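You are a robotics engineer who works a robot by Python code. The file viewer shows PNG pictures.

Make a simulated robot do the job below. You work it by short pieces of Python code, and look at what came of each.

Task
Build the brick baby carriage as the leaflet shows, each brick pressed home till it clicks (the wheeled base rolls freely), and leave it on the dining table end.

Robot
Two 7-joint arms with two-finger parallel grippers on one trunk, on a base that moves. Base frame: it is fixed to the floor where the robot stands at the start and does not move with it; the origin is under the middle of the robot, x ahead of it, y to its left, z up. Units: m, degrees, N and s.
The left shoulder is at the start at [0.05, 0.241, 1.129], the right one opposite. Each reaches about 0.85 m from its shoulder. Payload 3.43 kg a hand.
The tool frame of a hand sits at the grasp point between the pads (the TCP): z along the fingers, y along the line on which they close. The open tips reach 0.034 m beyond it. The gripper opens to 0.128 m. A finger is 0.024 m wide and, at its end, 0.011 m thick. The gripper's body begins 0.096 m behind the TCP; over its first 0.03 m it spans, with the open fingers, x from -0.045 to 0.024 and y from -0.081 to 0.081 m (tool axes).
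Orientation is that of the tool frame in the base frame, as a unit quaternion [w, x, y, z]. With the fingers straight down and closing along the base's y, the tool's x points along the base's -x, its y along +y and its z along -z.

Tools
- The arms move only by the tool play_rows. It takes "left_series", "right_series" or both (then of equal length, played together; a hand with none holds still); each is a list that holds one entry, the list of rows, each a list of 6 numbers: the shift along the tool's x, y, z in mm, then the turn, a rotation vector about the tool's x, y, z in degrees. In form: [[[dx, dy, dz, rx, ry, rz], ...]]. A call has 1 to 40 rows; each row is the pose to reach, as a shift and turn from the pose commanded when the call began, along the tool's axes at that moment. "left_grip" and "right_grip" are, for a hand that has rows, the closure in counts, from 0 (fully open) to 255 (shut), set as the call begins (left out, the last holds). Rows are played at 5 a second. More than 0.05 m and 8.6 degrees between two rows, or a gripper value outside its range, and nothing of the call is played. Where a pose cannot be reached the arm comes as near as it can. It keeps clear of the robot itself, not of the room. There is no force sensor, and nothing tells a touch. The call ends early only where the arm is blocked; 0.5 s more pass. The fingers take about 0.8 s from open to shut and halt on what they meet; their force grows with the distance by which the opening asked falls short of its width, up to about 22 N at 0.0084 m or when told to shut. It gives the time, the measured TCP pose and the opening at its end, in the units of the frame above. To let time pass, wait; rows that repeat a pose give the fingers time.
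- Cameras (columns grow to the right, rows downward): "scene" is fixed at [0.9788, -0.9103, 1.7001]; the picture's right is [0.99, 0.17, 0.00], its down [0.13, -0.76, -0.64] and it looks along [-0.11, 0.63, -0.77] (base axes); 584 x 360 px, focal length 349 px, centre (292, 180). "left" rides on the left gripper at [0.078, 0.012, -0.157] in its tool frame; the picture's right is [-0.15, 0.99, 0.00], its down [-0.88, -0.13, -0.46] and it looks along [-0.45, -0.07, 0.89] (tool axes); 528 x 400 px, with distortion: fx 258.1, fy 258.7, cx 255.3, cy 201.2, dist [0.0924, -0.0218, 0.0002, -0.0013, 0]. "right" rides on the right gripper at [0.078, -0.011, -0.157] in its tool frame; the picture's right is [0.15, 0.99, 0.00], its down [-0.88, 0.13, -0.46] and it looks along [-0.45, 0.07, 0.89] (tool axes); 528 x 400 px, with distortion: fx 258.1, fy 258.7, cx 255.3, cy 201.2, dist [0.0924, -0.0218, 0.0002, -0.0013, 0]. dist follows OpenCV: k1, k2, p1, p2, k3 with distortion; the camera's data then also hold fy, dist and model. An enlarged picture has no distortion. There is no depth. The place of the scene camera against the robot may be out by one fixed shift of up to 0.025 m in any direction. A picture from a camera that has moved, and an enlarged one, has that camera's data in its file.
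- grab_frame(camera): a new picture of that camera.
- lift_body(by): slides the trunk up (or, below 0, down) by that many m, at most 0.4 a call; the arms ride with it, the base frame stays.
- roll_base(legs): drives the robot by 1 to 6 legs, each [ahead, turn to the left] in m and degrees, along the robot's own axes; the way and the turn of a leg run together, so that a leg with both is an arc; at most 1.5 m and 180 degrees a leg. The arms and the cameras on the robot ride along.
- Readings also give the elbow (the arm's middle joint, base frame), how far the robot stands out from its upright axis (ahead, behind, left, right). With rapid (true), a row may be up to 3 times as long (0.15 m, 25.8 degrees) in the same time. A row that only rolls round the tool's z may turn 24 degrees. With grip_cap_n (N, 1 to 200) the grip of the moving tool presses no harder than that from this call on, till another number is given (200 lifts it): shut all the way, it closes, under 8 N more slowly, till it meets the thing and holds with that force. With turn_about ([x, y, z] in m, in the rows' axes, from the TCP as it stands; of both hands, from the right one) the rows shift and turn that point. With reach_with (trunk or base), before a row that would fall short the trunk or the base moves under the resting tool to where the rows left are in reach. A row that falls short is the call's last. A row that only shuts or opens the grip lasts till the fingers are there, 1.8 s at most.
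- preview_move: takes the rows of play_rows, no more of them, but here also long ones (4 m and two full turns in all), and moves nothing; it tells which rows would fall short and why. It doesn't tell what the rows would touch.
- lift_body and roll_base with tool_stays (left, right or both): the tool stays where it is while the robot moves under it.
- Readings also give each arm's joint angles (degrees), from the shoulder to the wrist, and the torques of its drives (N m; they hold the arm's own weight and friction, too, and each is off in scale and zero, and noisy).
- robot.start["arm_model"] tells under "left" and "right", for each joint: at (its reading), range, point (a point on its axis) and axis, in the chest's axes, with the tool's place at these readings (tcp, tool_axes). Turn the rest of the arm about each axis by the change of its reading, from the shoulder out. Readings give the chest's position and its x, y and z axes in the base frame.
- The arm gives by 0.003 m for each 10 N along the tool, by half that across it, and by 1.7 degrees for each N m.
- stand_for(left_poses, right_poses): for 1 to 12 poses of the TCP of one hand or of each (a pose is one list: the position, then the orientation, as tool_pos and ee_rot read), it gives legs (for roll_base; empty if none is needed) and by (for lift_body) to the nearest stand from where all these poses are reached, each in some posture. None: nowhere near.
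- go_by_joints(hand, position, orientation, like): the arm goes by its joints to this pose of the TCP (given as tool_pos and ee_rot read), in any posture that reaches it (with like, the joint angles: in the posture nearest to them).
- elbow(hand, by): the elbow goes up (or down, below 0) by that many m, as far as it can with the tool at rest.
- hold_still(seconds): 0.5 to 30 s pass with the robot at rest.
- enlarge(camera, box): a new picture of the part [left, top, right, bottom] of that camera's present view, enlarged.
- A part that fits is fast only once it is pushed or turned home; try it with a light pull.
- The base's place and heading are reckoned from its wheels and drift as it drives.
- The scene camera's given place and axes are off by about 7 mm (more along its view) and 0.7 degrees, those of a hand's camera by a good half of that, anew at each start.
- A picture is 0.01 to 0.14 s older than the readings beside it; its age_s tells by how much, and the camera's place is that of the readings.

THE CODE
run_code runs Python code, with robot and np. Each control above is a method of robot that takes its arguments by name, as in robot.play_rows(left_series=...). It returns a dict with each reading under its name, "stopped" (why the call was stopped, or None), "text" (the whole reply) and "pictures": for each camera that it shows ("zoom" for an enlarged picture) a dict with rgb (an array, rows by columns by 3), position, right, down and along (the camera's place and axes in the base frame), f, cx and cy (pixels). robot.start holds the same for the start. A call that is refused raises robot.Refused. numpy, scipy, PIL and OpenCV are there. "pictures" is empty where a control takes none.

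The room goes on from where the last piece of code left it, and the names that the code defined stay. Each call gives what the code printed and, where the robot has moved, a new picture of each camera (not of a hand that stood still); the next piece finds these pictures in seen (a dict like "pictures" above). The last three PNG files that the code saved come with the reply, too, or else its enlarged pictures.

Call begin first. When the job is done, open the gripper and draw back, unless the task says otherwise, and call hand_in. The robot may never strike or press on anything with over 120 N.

Request:
begin()

```text
The code runs in /workdir/runs/start0.
time_s: 0.0
left_tool_pos: [0.4376, 0.0284, 1.0518]
left_ee_rot: [0.001, -0.001, 1.0, 0.0]
left_finger_gap: 0.128
left_joint angles: [106.9, 15.3, -83.1, 86.7, -74.0, 102.0, -106.0]
left_joint torques: [13.55, 0.77, 6.15, -1.81, 0.07, 0.13, -0.03]
left_elbow: [0.339, 0.3059, 1.2202]
right_tool_pos: [0.2967, -0.3254, 1.0746]
right_ee_rot: [-0.001, 0.001, 1.0, 0.0]
right_finger_gap: 0.1279
right_joint angles: [-5.7, 112.3, 34.8, 124.8, -55.3, 98.5, -134.4]
right_joint torques: [5.23, 8.45, 4.6, -1.95, 0.04, 0.04, -0.07]
right_elbow: [0.0776, -0.5246, 1.2571]
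trunk travel left (down, up): [-0.3, 0.101]
robot x, y, heading: [0.0016, 0.0002, 0.4]
stands out: [0.484, 0.28, 0.364, 0.596]
chest position: [0.0003, -0.0004, 1.128]
chest axes: [[1.0, 0.0, 0.0], [0.0, 1.0, 0.0], [0.0, 0.0, 1.0]]
at 0 s; pictures: scene, right, left
```

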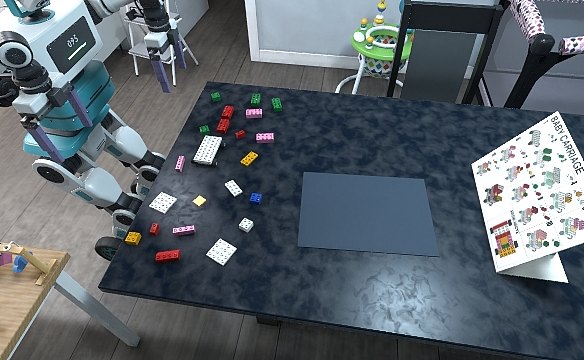

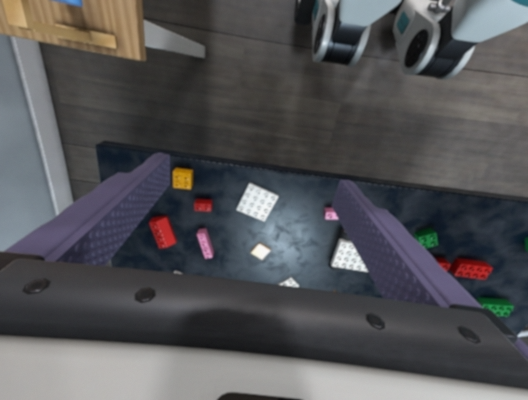

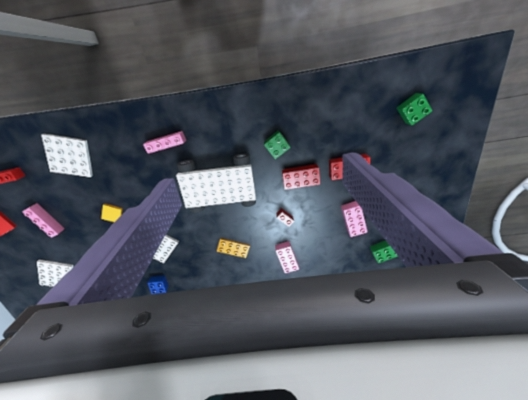

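```python
from PIL import Image
import cv2, time, json
print(robot.start.keys())
print(robot.start['arm_model'])
def save(p,name,scale=1):
    im=Image.fromarray(p['rgb'] if isinstance(p,dict) else p)
    if scale!=1: im=im.resize((int(im.width*scale),int(im.height*scale)),Image.LANCZOS)
    im.save(name)
r=robot.enlarge(camera='scene',box=[460,105,584,290])
z=r['pictures']['zoom'];print({k:(v.shape if k=='rgb' else v) for k,v in z.items()})
save(z,'a.png')
r=robot.enlarge(camera='scene',box=[110,80,310,280])
z=r['pictures']['zoom'];print({k:(v.shape if k=='rgb' else v) for k,v in z.items()})
save(z,'b.png')
```

```text
dict_keys(['stopped', 'text', 'time_s', 'left_tool_pos', 'left_ee_rot', 'left_finger_gap', 'left_joint angles', 'left_joint torques', 'left_elbow', 'right_tool_pos', 'right_ee_rot', 'right_finger_gap', 'right_joint angles', 'right_joint torques', 'right_elbow', 'trunk travel left (down, up)', 'robot x, y, heading', 'stands out', 'chest position', 'chest axes', 'pictures', 'arm_model'])
{'left': {'at': [106.94, 15.32, -83.09, 86.66, -74.04, 101.97, -106.01], 'range': [[-66.0, 170.0], [-23.0, 147.0], [-147.0, 147.0], [2.0, 144.0], [-164.0, 164.0], [-115.0, 115.0], [-172.0, 172.0]], 'point': [[0.05, 0.1768, 0.0], [0.05, 0.2412, 0.0], [0.1358, 0.2657, 0.0261], [0.3403, 0.3039, 0.0909], [0.3844, 0.22, 0.1163], [0.4393, 0.0282, 0.1586], [0.4393, 0.0282, 0.1036]], 'axis': [[0.0, -1.0, 0.0], [-0.2914, 0.0, 0.9566], [-0.9226, -0.2643, -0.281], [0.3197, -0.116, -0.9404], [-0.2694, 0.9404, -0.2076], [0.9613, 0.2755, 0.0004], [-0.0005, 0.0001, 1.0]], 'slides': [False, False, False, False, False, False, False], 'tcp': [0.4394, 0.0282, -0.0774], 'tool_axes': [[-1.0, 0.0003, -0.0005], [0.0003, 1.0, -0.0001], [0.0005, -0.0001, -1.0]]}, 'right': {'at': [-5.71, 112.31, 34.75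, 124.75, -55.32, 98.52, -134.4], 'range': [[-66.0, 170.0], [-23.0, 147.0], [-147.0, 147.0], [2.0, 144.0], [-164.0, 164.0], [-115.0, 115.0], [-172.0, 172.0]], 'point': [[0.05, -0.1767, 0.0], [0.05, -0.2411, 0.0], [0.0535, -0.3272, 0.0351], [0.0791, -0.5236, 0.1259], [0.1562, -0.4687, 0.1515], [0.2976, -0.3248, 0.1818], [0.2977, -0.3248, 0.1268]], 'axis': [[0.0, -1.0, 0.0], [-0.995, 0.0, 0.0995], [0.0378, -0.9252, 0.3777], [-0.4916, 0.3118, 0.8131], [0.6933, 0.7051, 0.1488], [-0.713, 0.7011, -0.0003], [0.0006, 0.0002, -1.0]], 'slides': [False, False, False, False, False, False, False], 'tcp': [0.2978, -0.3248, -0.0542], 'tool_axes': [[-1.0, 0.002, -0.0006], [0.002, 1.0, 0.0002], [0.0006, 0.0002, -1.0]]}}
{'position': array([ 0.9788, -0.9103,  1.7001]), 'right': array([0.9852, 0.1714, 0.    ]), 'down': array([ 0.1317, -0.7567, -0.6404]), 'along': array([-0.1098,  0.6309, -0.7681]), 'f': 680.0, 'cx': 15.8, 'cy': 145.9, 'age_s': 0.076, 'rgb': (360, 584, 3)}
{'position': array([ 0.9788, -0.9103,  1.7001]), 'right': array([0.9852, 0.1714, 0.    ]), 'down': array([ 0.1317, -0.7567, -0.6404]), 'along': array([-0.1098,  0.6309, -0.7681]), 'f': 629.0, 'cx': 439.6, 'cy': 180.0, 'age_s': 0.076, 'rgb': (360, 584, 3)}
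at 0 s; pictures: a.png, b.png
```

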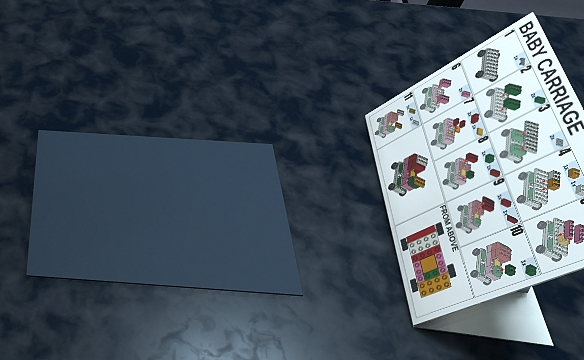

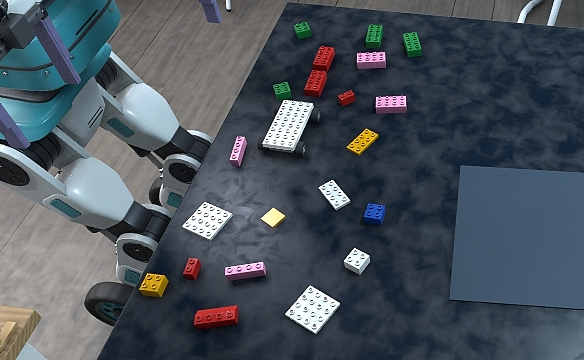

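```python
def zoom(cam,box):
    r=robot.enlarge(camera=cam,box=box)
    return r['pictures']['zoom']
for i,b in enumerate([[487,110,584,170],[470,150,584,220],[480,205,584,275]]):
    z=zoom('scene',b);print(z['f'],z['cx'],z['cy'])
    im=Image.fromarray(z['rgb']).rotate(90,expand=True)
    im=im.resize((im.width*2,im.height*2),Image.LANCZOS); im.save(f'l{i}.png')
```

```text
2096.6 -1168.0 420.0
1790.1 -911.9 154.4
1797.1 -917.7 -128.6
at 0 s; pictures: l0.png, l1.png, l2.png
```

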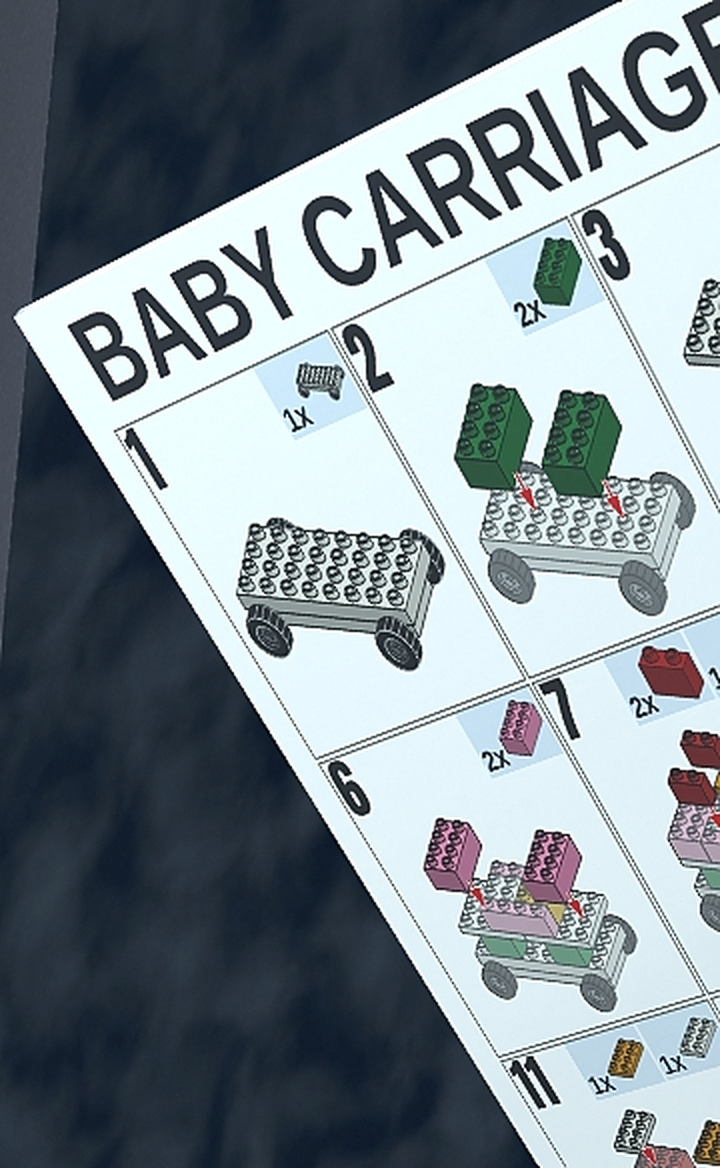

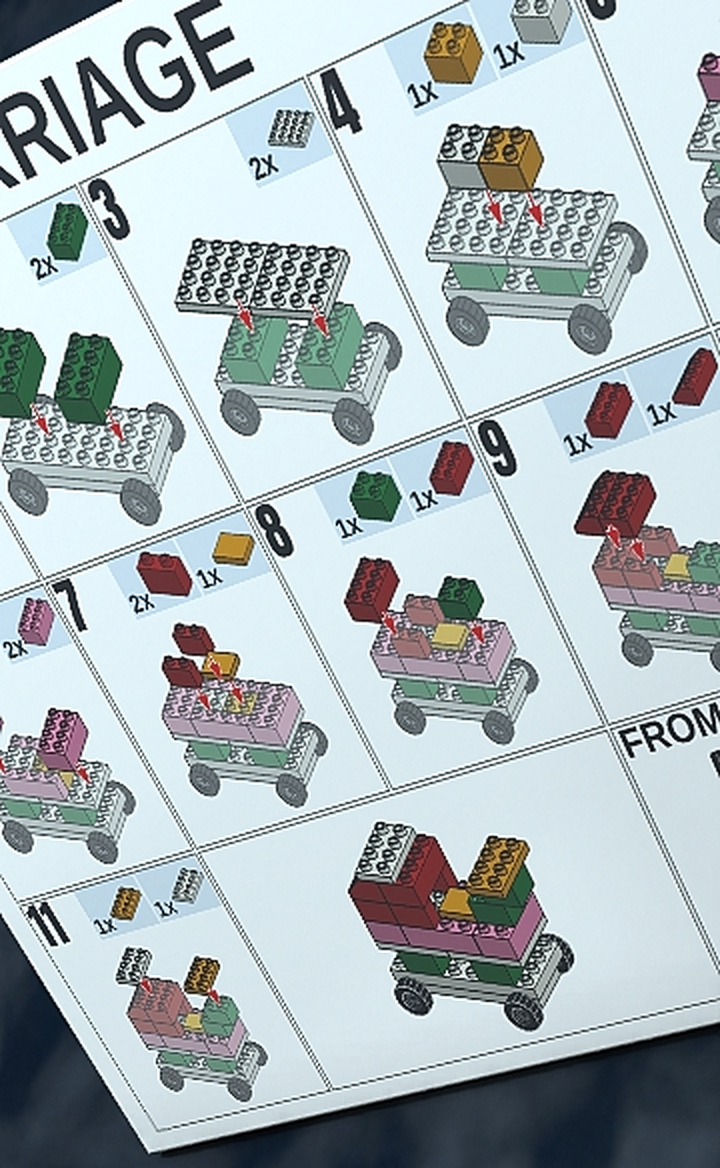

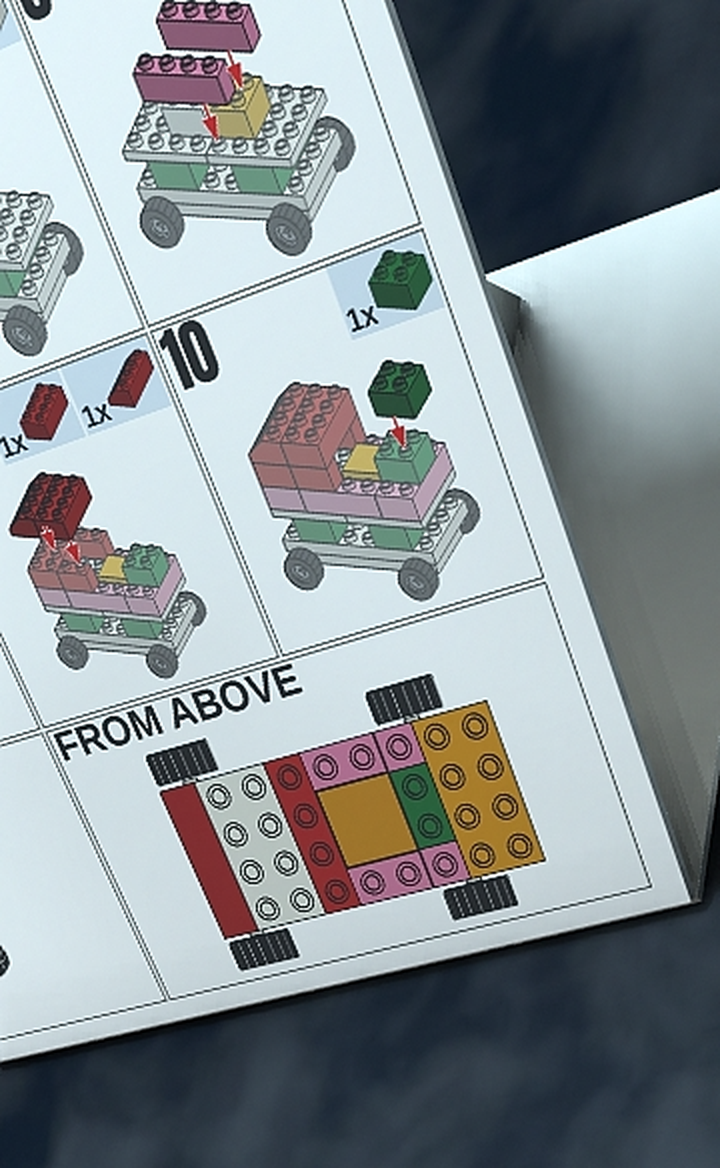

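```python
S=6
def mosaic(cam,x0,y0,x1,y1,f0=349,cx0=292,cy0=180,S=6,W=584,H=360):
    out=np.zeros(((y1-y0)*S,(x1-x0)*S,3),np.uint8)
    bw,bh=W//S,H//S
    for yy in range(y0,y1,bh-4):
        for xx in range(x0,x1,bw-4):
            xa=min(xx,W-bw);ya=min(yy,H-bh)
            z=zoom(cam,[xa,ya,xa+bw,ya+bh])
            s=z['f']/f0
            M=np.array([[S/s,0,(cx0-z['cx']/s-x0)*S],[0,S/s,(cy0-z['cy']/s-y0)*S]])
            w=cv2.warpAffine(z['rgb'],M,(out.shape[1],out.shape[0]),flags=cv2.INTER_CUBIC)
            m=cv2.warpAffine(np.pad(np.ones((H-6,W-6),np.uint8),3),M,(out.shape[1],out.shape[0]),flags=cv2.INTER_NEAREST)>0
            out[m]=w[m]
    return out
mo=mosaic('scene',464,105,584,290)
save(mo,'mo.png');print(mo.shape)
```

```text
(1110, 720, 3)
at 0 s; pictures: mo.png
```

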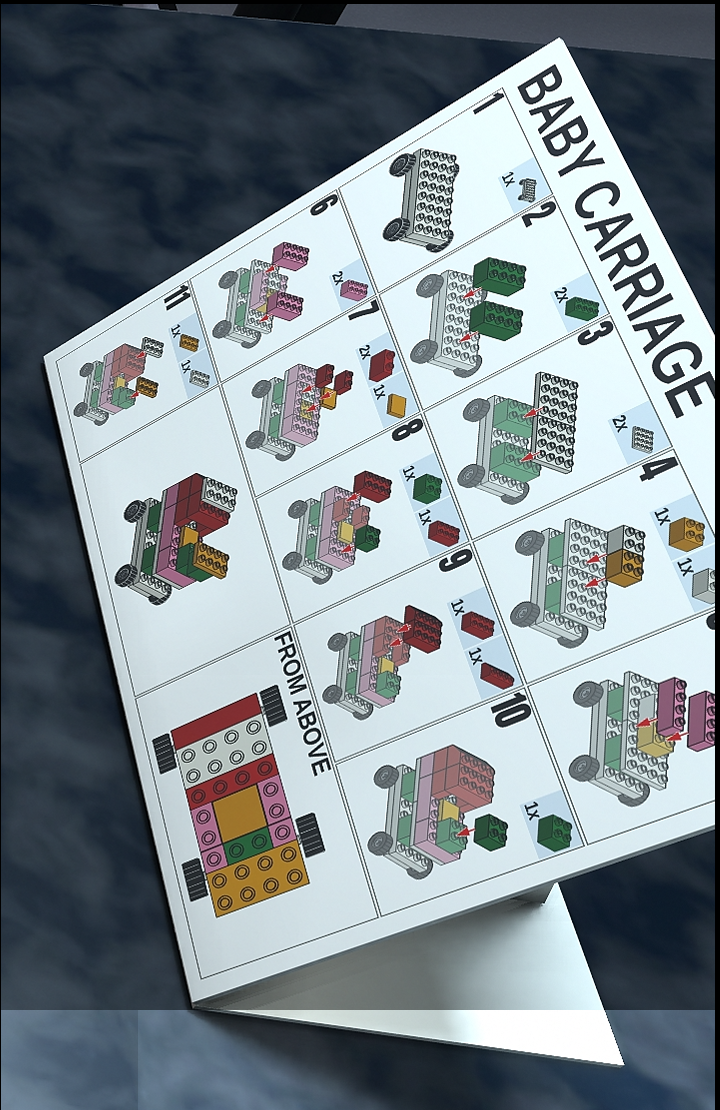

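```python
src=np.float32([[504,88],[57,358],[201,978],[587,844],[340,189],[380,916],[190,279]])
cw,ch=520,560
dst=np.float32([[0,0],[0,3*ch],[5*cw,3*ch],[5*cw,ch],[0,ch],[5*cw,2*ch],[0,2*ch]])
Hh,_=cv2.findHomography(src,dst)
rect=cv2.warpPerspective(mo,Hh,(5*cw,3*ch),flags=cv2.INTER_CUBIC)
save(rect[:ch,cw:4*cw],'r1.png');save(rect[ch:2*ch,:3*cw],'r2.png');save(np.hstack([rect[:ch,4*cw:],rect[ch:2*ch,3*cw:]]),'r3.png')
```

```text
at 0 s; pictures: r1.png, r2.png, r3.png
```

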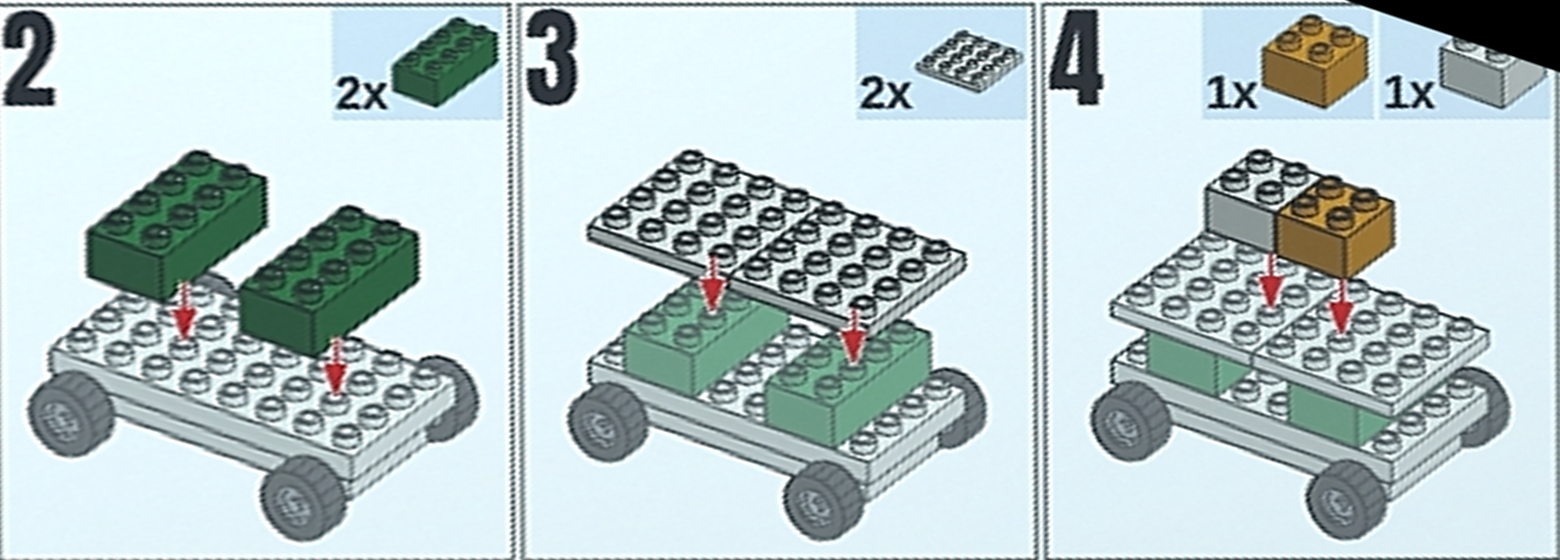

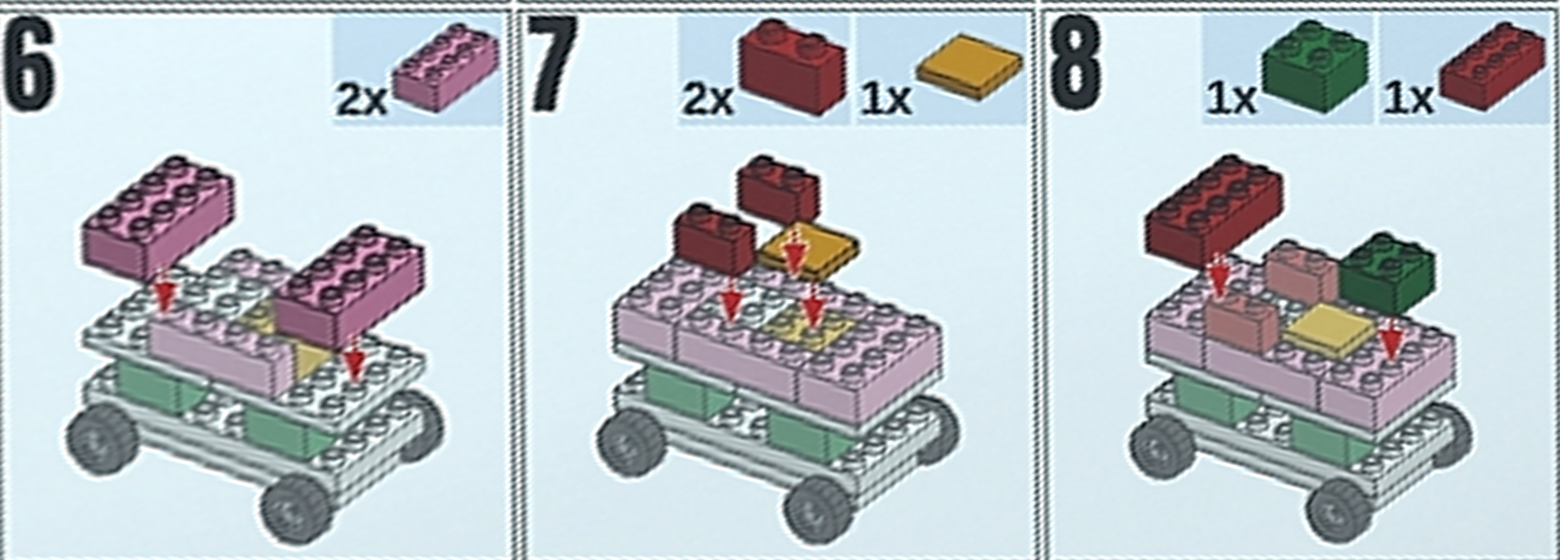

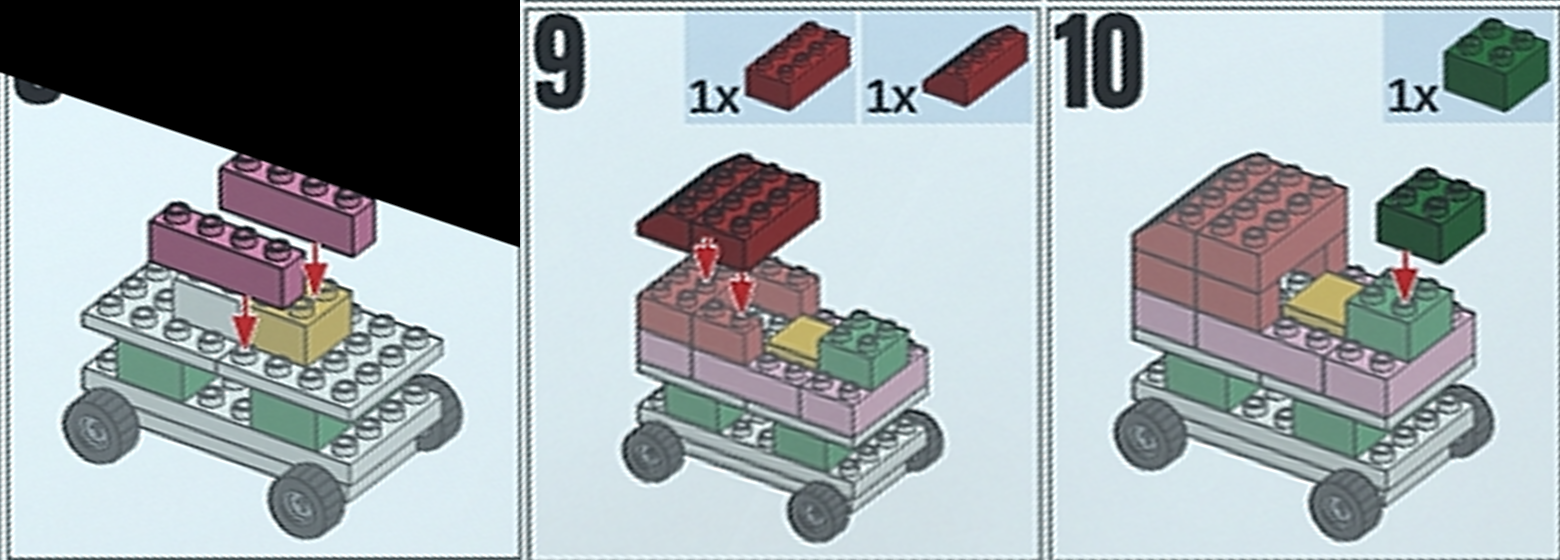

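```python
save(rect[2*ch:,:3*cw],'r4.png');save(rect[2*ch:,3*cw:],'r5.png')
mb=mosaic('scene',115,85,295,275);save(mb,'mb.png')
```

```text
at 0 s; pictures: r4.png, r5.png, mb.png
```

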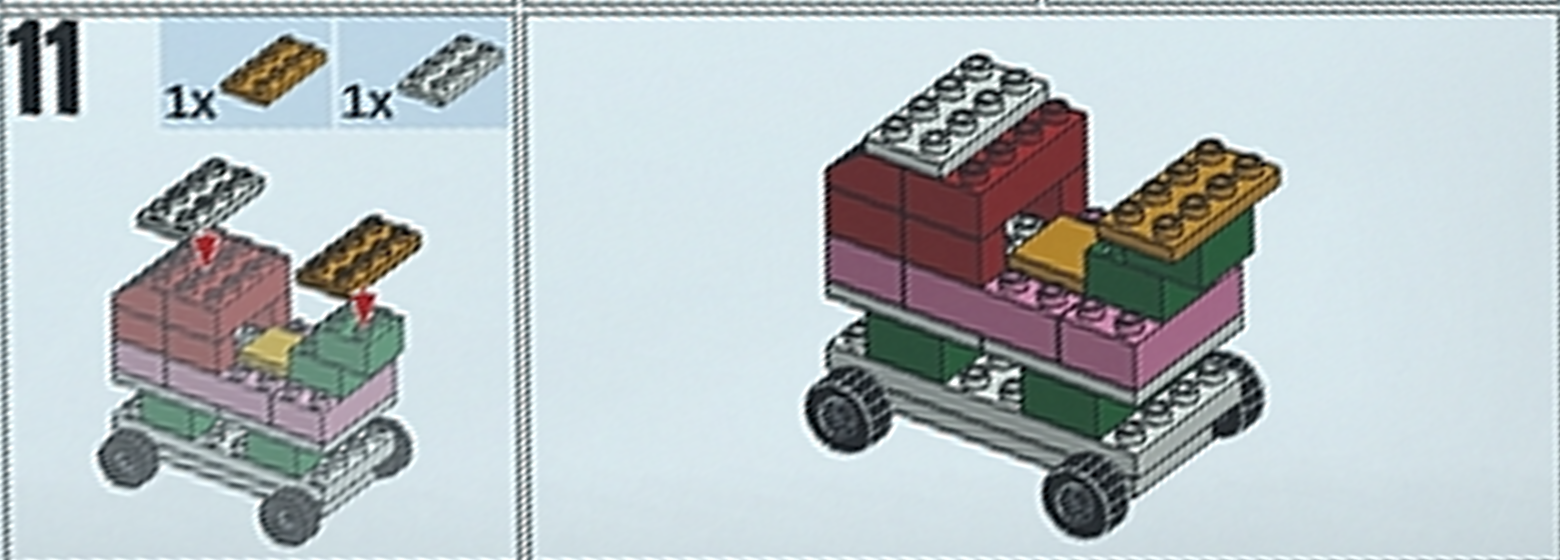

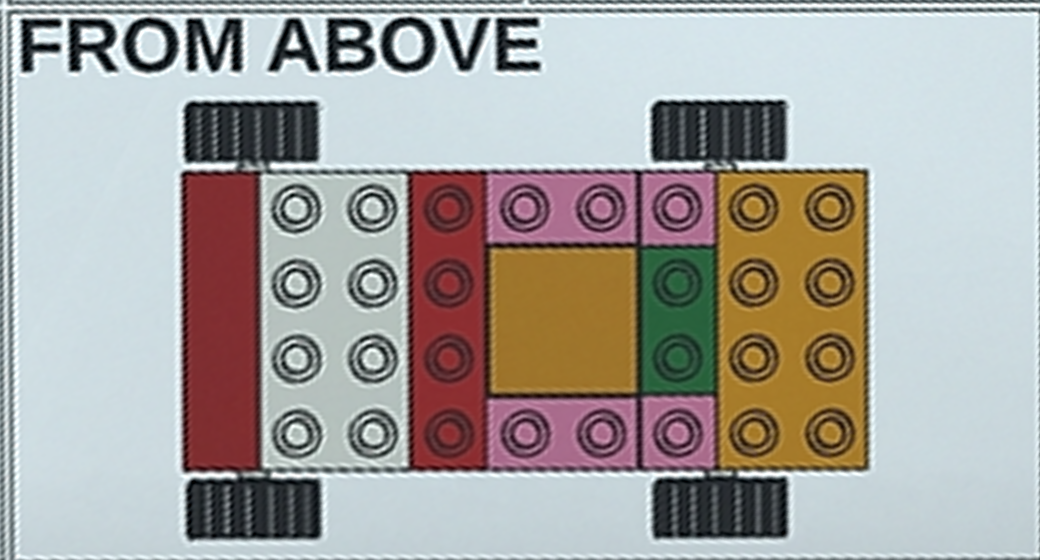

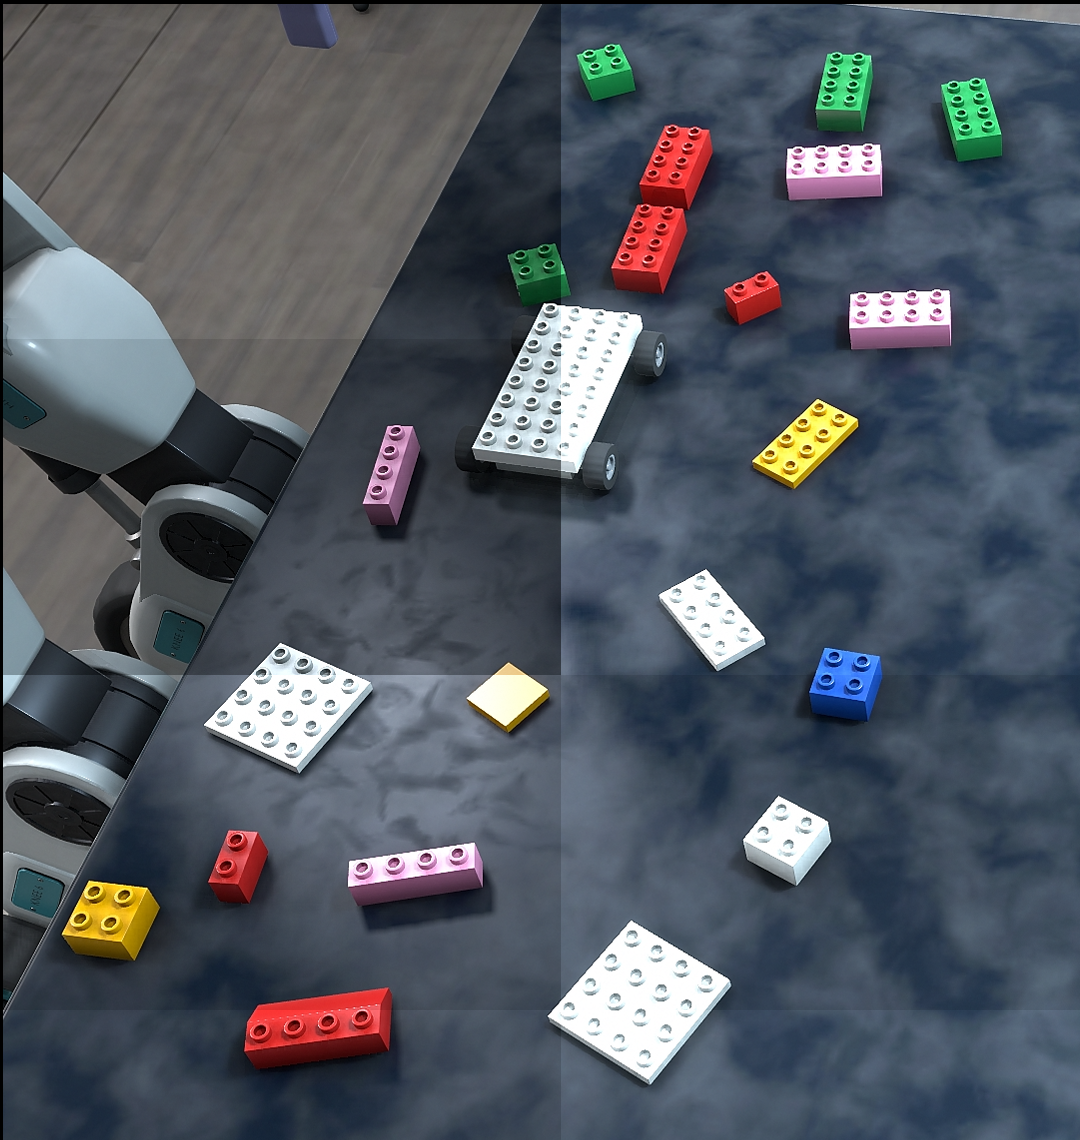

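```python
from scipy.spatial.transform import Rotation as Rot
from scipy.optimize import least_squares
np.set_printoptions(precision=4,suppress=True,linewidth=160)
st=robot.start
print({k:v for k,v in st.items() if k not in('pictures','arm_model','text')})
for c,p in st['pictures'].items(): print(c,{k:(v.shape if k=='rgb' else v) for k,v in p.items()})
def ray(p,u,v):
    if 'dist' in p:
        K=np.array([[p['f'],0,p['cx']],[0,p.get('fy',p['f']),p['cy']],[0,0,1]])
        x,y=cv2.undistortPoints(np.array([[[u,v]]],float),K,np.array(p['dist'],float)).ravel()
    else: x,y=(u-p['cx'])/p['f'],(v-p['cy'])/p['f']
    d=np.array(p['right'])*x+np.array(p['down'])*y+np.array(p['along'])
    return np.array(p['position']),d/np.linalg.norm(d)
def tri(rays):
    A=np.zeros((3,3));b=np.zeros(3)
    for o,d in rays:
        M=np.eye(3)-np.outer(d,d);A+=M;b+=M@o
    X=np.linalg.solve(A,b)
    return X,[np.linalg.norm((np.eye(3)-np.outer(d,d))@(X-o)) for o,d in rays]
P=st['pictures']
print(tri([ray(P['scene'],199.5,200.5),ray(P['left'],111,212),ray(P['right'],260,251)]))
print(tri([ray(P['left'],111,212),ray(P['right'],260,251)]))
print(tri([ray(P['scene'],163,202),ray(P['left'],66,155),ray(P['right'],257,201)]))
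print(tri([ray(P['left'],66,155),ray(P['right'],257,201)]))
r=robot.enlarge(camera='left',box=[170,150,270,225]);print(r['text']);z=r['pictures']['zoom'];print({k:(v.shape if k=='rgb' else v) for k,v in z.items()});print(r.keys())
```

```text
{'stopped': None, 'time_s': 0.0, 'left_tool_pos': [0.4376, 0.0284, 1.0518], 'left_ee_rot': [0.001, -0.001, 1.0, 0.0], 'left_finger_gap': 0.128, 'left_joint angles': [106.9, 15.3, -83.1, 86.7, -74.0, 102.0, -106.0], 'left_joint torques': [13.55, 0.77, 6.15, -1.81, 0.07, 0.13, -0.03], 'left_elbow': [0.339, 0.3059, 1.2202], 'right_tool_pos': [0.2967, -0.3254, 1.0746], 'right_ee_rot': [-0.001, 0.001, 1.0, 0.0], 'right_finger_gap': 0.1279, 'right_joint angles': [-5.7, 112.3, 34.8, 124.8, -55.3, 98.5, -134.4], 'right_joint torques': [5.23, 8.45, 4.6, -1.95, 0.04, 0.04, -0.07], 'right_elbow': [0.0776, -0.5246, 1.2571], 'trunk travel left (down, up)': [-0.3, 0.101], 'robot x, y, heading': [0.0016, 0.0002, 0.4], 'stands out': [0.484, 0.28, 0.364, 0.596], 'chest position': [0.0003, -0.0004, 1.128], 'chest axes': [[1.0, 0.0, 0.0], [0.0, 1.0, 0.0], [0.0, 0.0, 1.0]]}
scene {'position': array([ 0.9788, -0.9103,  1.7001]), 'right': array([0.9852, 0.1714, 0.    ]), 'down': array([ 0.1317, -0.7567, -0.6404]), 'along': array([-0.1098,  0.6309, -0.7681]), 'f': 349.4, 'cx': 292.0, 'cy': 180.0, 'age_s': 0.076, 'rgb': (360, 584, 3)}
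right {'position': array([ 0.2199, -0.3359,  1.232 ]), 'right': array([-0.1456,  0.9893, -0.0002]), 'down': array([0.8809, 0.1298, 0.4552]), 'along': array([ 0.4504,  0.0662, -0.8904]), 'f': 258.1, 'cx': 255.3, 'cy': 201.2, 'fy': 258.7, 'dist': array([ 0.0924, -0.0218,  0.0002, -0.0013,  0.    ]), 'model': 'radial', 'age_s': 0.071, 'rgb': (400, 528, 3)}
left {'position': array([0.3615, 0.0403, 1.2063]), 'right': array([ 0.1461,  0.9893, -0.0017]), 'down': array([ 0.8805, -0.1292,  0.4562]), 'along': array([ 0.451 , -0.0681, -0.8899]), 'f': 258.1, 'cx': 255.3, 'cy': 201.2, 'fy': 258.7, 'dist': array([ 0.0924, -0.0218,  0.0002, -0.0013,  0.    ]), 'model': 'radial', 'age_s': 0.094, 'rgb': (400, 528, 3)}
(array([ 0.5662, -0.2755,  0.7683]), [np.float64(0.011180186265539361), np.float64(0.006891705820125305), np.float64(0.008062923940180428)])
(array([ 0.572 , -0.2717,  0.7665]), [np.float64(0.004499535794099859), np.float64(0.004499535794099702)])
(array([ 0.4488, -0.3019,  0.7663]), [np.float64(0.01067826099761136), np.float64(0.005291931678011898), np.float64(0.006398004677391971)])
(array([ 0.4529, -0.2975,  0.7663]), [np.float64(0.0014949089256925704), np.float64(0.0014949089256924752)])
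5.33 times; it has an f, cx and cy of its own
{'position': array([0.3615, 0.0403, 1.2063]), 'right': array([ 0.1461,  0.9893, -0.0017]), 'down': array([ 0.8805, -0.1292,  0.4562]), 'along': array([ 0.451 , -0.0681, -0.8899]), 'f': 1376.0, 'cx': 449.5, 'cy': 272.1, 'age_s': 0.094, 'rgb': (399, 528, 3)}
dict_keys(['stopped', 'text', '5.33 times; it has an f, cx and cy of its own', 'pictures'])
at 0 s; pictures: 023_zoom.png
```

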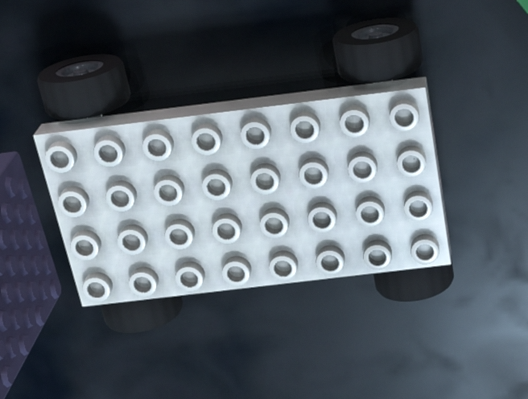

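```python
def q2R(q): return Rot.from_quat([q[1],q[2],q[3],q[0]]).as_matrix()
def R2q(R):
    q=Rot.from_matrix(R).as_quat(); return [q[3],q[0],q[1],q[2]]
def rv(R): return np.degrees(Rot.from_matrix(R).as_rotvec())
def Rv(v): return Rot.from_rotvec(np.radians(v)).as_matrix()
def Rz(a): return Rv([0,0,a])
RD=np.diag([-1.,1,-1])
def Rdown(yaw): return Rz(yaw)@RD
cmd={'left':[np.array([0.4394,0.0282,1.0506]),RD.copy()],'right':[np.array([0.2978,-0.3248,1.0738]),RD.copy()]}
last=robot.start; LOG=[]
def meas(h,r=None):
    r=r or last
    return np.array(r[h+'_tool_pos']),q2R(r[h+'_ee_rot'])
def rows_to(h,p,R,n):
    p0,R0=cmd[h]
    d=R0.T@(np.array(p)-p0)*1000; w=rv(R0.T@R)
    return [list(map(float,np.r_[d,w]*(i+1)/n)) for i in range(n)]
def nrows(h,p,R,step,astep):
    p0,R0=cmd[h]
    return max(1,int(np.ceil(np.linalg.norm(np.array(p)-p0)/step-1e-9)),int(np.ceil(np.linalg.norm(rv(R0.T@R))/astep-1e-9)))
def move(tg,step=0.025,astep=7,grip=None,hold=0,cap=None,quiet=False,**kw):
    """tg: {hand:(p,R)}"""
    global last
    tg={h:(np.array(cmd[h][0] if p is None else p,float),cmd[h][1] if R is None else R) for h,(p,R) in tg.items()}
    n=max(nrows(h,p,R,step,astep) for h,(p,R) in tg.items())
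    assert n+hold<=40,n
    a=dict(kw)
    for h,(p,R) in tg.items():
        rows=rows_to(h,p,R,n); rows+= [rows[-1]]*hold
        a[h+'_series']=[rows]
        if grip is not None:
            g=grip.get(h) if isinstance(grip,dict) else grip
            if g is not None: a[h+'_grip']=int(g)
    if cap is not None: a['grip_cap_n']=cap
    r=robot.play_rows(**a); last=r
    for h,(p,R) in tg.items():
        cmd[h]=[p.copy(),R.copy()]
        pm,Rm=meas(h)
        LOG.append((h,p.copy(),R.copy(),pm,Rm,r[h+'_finger_gap']))
        if not quiet: print(h,'cmd',p,'err mm',np.round((pm-p)*1000,1),'rot',np.round(rv(Rm@R.T),2),'gap',r[h+'_finger_gap'])
    if r['stopped']: print('STOPPED',r['stopped']); print(r['text']); raise RuntimeError('stopped')
    return r
def mv(h,p=None,R=None,**kw): return move({h:(p,R)},**kw)
r=move({'left':([0.46,0.05,1.0],RD),'right':([0.42,-0.33,1.0],RD)})
print(r['text'])
for h in('left','right'):
    p=r['pictures'][h];print(h,RD.T@(p['position']-cmd[h][0]),RD.T@p['right'],RD.T@p['down'],RD.T@p['along'])
for k in range(6):
    dz=[0.01,0][k%2]
    r=move({'left':([0.46,0.05,1.0+dz],RD),'right':([0.42,-0.33,1.0+dz],RD)})
    for h in('left','right'):
        p=r['pictures'][h];print('   ',h,RD.T@(p['position']-cmd[h][0]),RD.T@p['right'],RD.T@p['along'],r['chest position'],r['robot x, y, heading'])
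```

```text
left cmd [0.46 0.05 1.  ] err mm [-0.4  0.4  0.9] rot [ 0.   -0.11  0.11] gap 0.128
right cmd [ 0.42 -0.33  1.  ] err mm [-0.1 -1.9  1.7] rot [ 0.    0.11 -0.11] gap 0.1279
time_s: 1.7
left_tool_pos: [0.4596, 0.0504, 1.0009]
left_ee_rot: [0.001, -0.001, 1.0, 0.0]
left_finger_gap: 0.128
left_joint angles: [101.7, 19.1, -86.1, 88.5, -79.0, 97.9, -109.4]
left_joint torques: [14.48, 0.47, 6.42, -1.14, 0.09, 0.11, 0.0]
left_elbow: [0.3421, 0.3216, 1.1932]
right_tool_pos: [0.4199, -0.3319, 1.0017]
right_ee_rot: [-0.001, 0.001, 1.0, 0.0]
right_finger_gap: 0.1279
right_joint angles: [-31.8, 126.6, 34.4, 106.6, -61.2, 79.0, -145.6]
right_joint torques: [9.4, 6.11, 4.95, -1.18, -0.02, -0.11, 0.01]
right_elbow: [0.1667, -0.4813, 1.2841]
left joints allow a turn about the tool's z of: [60.0, -310.0]
right joints allow a turn about the tool's z of: [330.0, -30.0]
trunk travel left (down, up): [-0.3, 0.101]
robot x, y, heading: [0.0016, 0.0002, 0.4]
stands out: [0.505, 0.28, 0.383, 0.558]
chest position: [0.0001, -0.0004, 1.128]
chest axes: [[1.0, 0.0, 0.0003], [0.0, 1.0, 0.0], [-0.0003, 0.0, 1.0]]
Traceback (most recent call last):
  File "code7", line 48, in <module>
    p=r['pictures'][h];print(h,RD.T@(p['position']-cmd[h][0]),RD.T@p['right'],RD.T@p['down'],RD.T@p['along'])
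      ~~~~~~~~~~~~~^^^
KeyError: 'left'
at 2 s; pictures: scene, right, left
```

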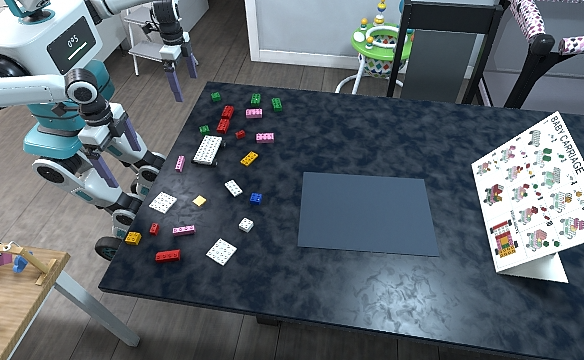

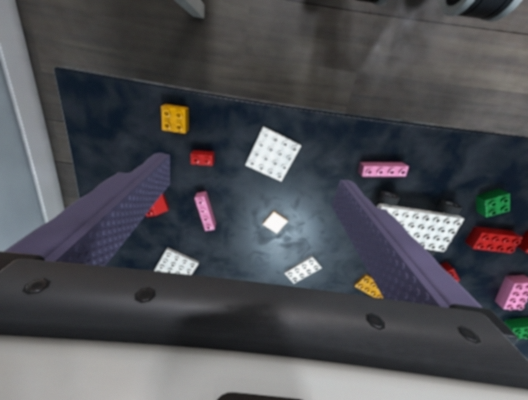

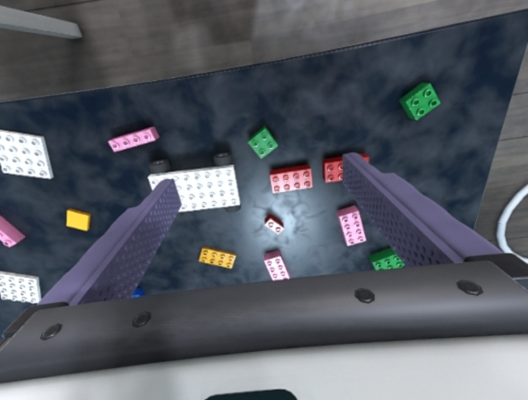

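```python
for k in range(8):
    dz=[0.01,0][k%2]
    r=move({'left':([0.46,0.05,1.0+dz],RD),'right':([0.42,-0.33,1.0+dz],RD)})
    for h in('left','right'):
        g=robot.grab_frame(camera=h)
        p=g['pictures'][h];print('   ',h,RD.T@(p['position']-cmd[h][0]),RD.T@p['right'],RD.T@p['along'],r['chest position'],r['robot x, y, heading'])
print(g['text'])
```

```text
left cmd [0.46 0.05 1.01] err mm [-0.4  0.7 -0.3] rot [ 0.   -0.11  0.11] gap 0.128
right cmd [ 0.42 -0.33  1.01] err mm [-0.1 -0.2  1.5] rot [ 0.    0.11 -0.11] gap 0.1279
    left [ 0.0785  0.0116 -0.1564] [-0.147   0.9891 -0.0002] [-0.4515 -0.0669  0.8897] [0.0004, -0.0004, 1.1279] [0.0016, 0.0002, 0.4]
    right [ 0.0775 -0.0115 -0.1585] [ 0.1443  0.9895 -0.0014] [-0.4519  0.0671  0.8896] [0.0004, -0.0004, 1.1279] [0.0016, 0.0002, 0.4]
left cmd [0.46 0.05 1.  ] err mm [0.5 0.7 0.5] rot [ 0.   -0.11  0.11] gap 0.128
right cmd [ 0.42 -0.33  1.  ] err mm [ 0.3 -0.5  1.7] rot [ 0.    0.11 -0.11] gap 0.1279
    left [ 0.0769  0.0121 -0.1574] [-0.1454  0.9893 -0.0008] [-0.4527 -0.0658  0.8892] [0.0002, -0.0004, 1.128] [0.0016, 0.0002, 0.4]
    right [ 0.078  -0.0117 -0.157 ] [ 0.1459  0.9893 -0.0002] [-0.4524  0.0669  0.8893] [0.0002, -0.0004, 1.128] [0.0016, 0.0002, 0.4]
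left cmd [0.46 0.05 1.01] err mm [-0.4  0.2  0.3] rot [ 0.   -0.11  0.11] gap 0.128
right cmd [ 0.42 -0.33  1.01] err mm [ 0.  -0.8  0.1] rot [ 0.11  0.11 -0.11] gap 0.1279
    left [ 0.0785  0.0105 -0.1551] [-0.1471  0.9891 -0.0004] [-0.4512 -0.0668  0.89  ] [0.0004, -0.0004, 1.1279] [0.0016, 0.0002, 0.4]
    right [ 0.0785 -0.0116 -0.1586] [ 0.1441  0.9895 -0.0011] [-0.4515  0.0668  0.8897] [0.0004, -0.0004, 1.1279] [0.0016, 0.0002, 0.4]
left cmd [0.46 0.05 1.  ] err mm [-1.7 -0.8 -0.1] rot [ 0.   -0.11  0.11] gap 0.128
right cmd [ 0.42 -0.33  1.  ] err mm [1.  0.1 1.3] rot [ 0.    0.11 -0.11] gap 0.1279
    left [ 0.0777  0.0114 -0.156 ] [-0.1456  0.9893 -0.0005] [-0.4524 -0.0662  0.8894] [0.0004, -0.0004, 1.128] [0.0016, 0.0002, 0.4]
    right [ 0.0776 -0.0114 -0.1563] [ 0.1438  0.9896 -0.0002] [-0.4516  0.0658  0.8897] [0.0004, -0.0004, 1.128] [0.0016, 0.0002, 0.4]
left cmd [0.46 0.05 1.01] err mm [ 0.3  0.3 -0.9] rot [ 0.   -0.11  0.11] gap 0.128
right cmd [ 0.42 -0.33  1.01] err mm [ 0.5 -1.3  0.5] rot [ 0.    0.11 -0.11] gap 0.1279
    left [ 0.0778  0.0116 -0.1564] [-0.148   0.989   0.0016] [-0.4506 -0.0689  0.89  ] [0.0004, -0.0004, 1.1279] [0.0016, 0.0002, 0.4]
    right [ 0.0765 -0.0125 -0.1584] [ 0.1435  0.9897 -0.0009] [-0.4512  0.0662  0.89  ] [0.0004, -0.0004, 1.1279] [0.0016, 0.0002, 0.4]
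left cmd [0.46 0.05 1.  ] err mm [ 0.5 -0.3  0.9] rot [ 0.   -0.11  0.11] gap 0.128
right cmd [ 0.42 -0.33  1.  ] err mm [ 0.5 -0.5 -0.4] rot [ 0.    0.   -0.11] gap 0.1279
    left [ 0.0771  0.0106 -0.1565] [-0.1468  0.9892 -0.0005] [-0.4522 -0.0666  0.8894] [0.0002, -0.0004, 1.128] [0.0016, 0.0002, 0.4]
    right [ 0.0782 -0.0117 -0.1569] [0.1442 0.9895 0.0021] [-0.4527  0.064   0.8893] [0.0002, -0.0004, 1.128] [0.0016, 0.0002, 0.4]
left cmd [0.46 0.05 1.01] err mm [-0.8  0.6  0.7] rot [ 0.   -0.11  0.11] gap 0.128
right cmd [ 0.42 -0.33  1.01] err mm [-1.6 -1.6 -0.1] rot [ 0.    0.   -0.11] gap 0.1279
    left [ 0.0781  0.0108 -0.1561] [-0.1468  0.9891  0.0008] [-0.4513 -0.0677  0.8898] [0.0004, -0.0004, 1.1279] [0.0016, 0.0002, 0.4]
    right [ 0.0782 -0.012  -0.1557] [ 0.1432  0.9897 -0.0014] [-0.4513  0.0665  0.8899] [0.0004, -0.0004, 1.1279] [0.0016, 0.0002, 0.4]
left cmd [0.46 0.05 1.  ] err mm [-0.6 -0.1  0.2] rot [ 0.   -0.11  0.11] gap 0.128
right cmd [ 0.42 -0.33  1.  ] err mm [ 0.6 -0.1  0.4] rot [ 0.    0.11 -0.11] gap 0.1279
    left [ 0.078   0.0119 -0.157 ] [-0.1457  0.9893 -0.0003] [-0.4512 -0.0662  0.89  ] [0.0002, -0.0004, 1.128] [0.0016, 0.0002, 0.4]
    right [ 0.0783 -0.0104 -0.1583] [ 0.1447  0.9895 -0.0015] [-0.4514  0.0674  0.8898] [0.0002, -0.0004, 1.128] [0.0016, 0.0002, 0.4]
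taken
at 7 s; pictures: scene
```

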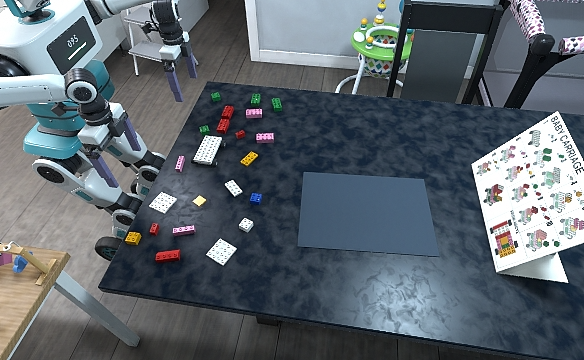

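```python
# nominal camera in tool frame
def ortho(r,d,a):
    M=np.array([r,d,a],float).T; U,_,Vt=np.linalg.svd(M); return U@Vt
def mkcam(t,r,a):
    r=np.array(r);a=np.array(a);return [np.array(t,float),ortho(r,np.cross(a,r),a)]
CAM={'left':mkcam([0.0779,0.0113,-0.1564],[-0.1465,0.9892,-0.0002],[-0.4516,-0.0669,0.8897]),
     'right':mkcam([0.0779,-0.0116,-0.1574],[0.1442,0.9895,-0.0006],[-0.4517,0.0664,0.8897])}
KD=dict(fx=258.1,fy=258.7,cx=255.3,cy=201.2,dist=np.array([0.0924,-0.0218,0.0002,-0.0013,0]))
def campose(h,pose=None):
    p,R=pose or cmd[h]; t,Rc=CAM[h]
    return p+R@t,R@Rc
def proj_raw(h,X):
    o,Rc=campose(h); Y=(np.atleast_2d(X)-o)@Rc
    K=np.array([[KD['fx'],0,KD['cx']],[0,KD['fy'],KD['cy']],[0,0,1]])
    return cv2.projectPoints(Y,np.zeros(3),np.zeros(3),K,KD['dist'])[0].reshape(-1,2)
def onz(o,d,z): return o+d*(z-o[2])/d[2]
L=robot.grab_frame(camera='left')['pictures']['left'];Rr=robot.grab_frame(camera='right')['pictures']['right']
for n,u,v,z in [('base',195,189,0.79),('g22a',263,142,.78),('g22b',420,100,.78),('r24a',291,178,.78),('r12',274,225,.78),('p24a',351,226,.78),('yp',217,258,.766),('p14',133,140,.78)]:
    print(n,onz(*ray(L,u,v),z))
z=zoom('left',[250,150,338,216]);save(z,'a.png',2)
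z=zoom('right',[230,120,318,186]);save(z,'b.png',2)
z=zoom('scene',[60,100,157,190]);save(z,'c.png',2)
```

```text
base [ 0.5334 -0.0548  0.79  ]
g22a [0.4787 0.0592 0.78  ]
g22b [0.4564 0.2715 0.78  ]
r24a [0.541  0.0951 0.78  ]
r12 [0.6232 0.059  0.78  ]
p24a [0.6438 0.1884 0.78  ]
yp [ 0.6895 -0.0569  0.766 ]
p14 [ 0.4503 -0.125   0.78  ]
at 7 s; pictures: a.png, b.png, c.png
```

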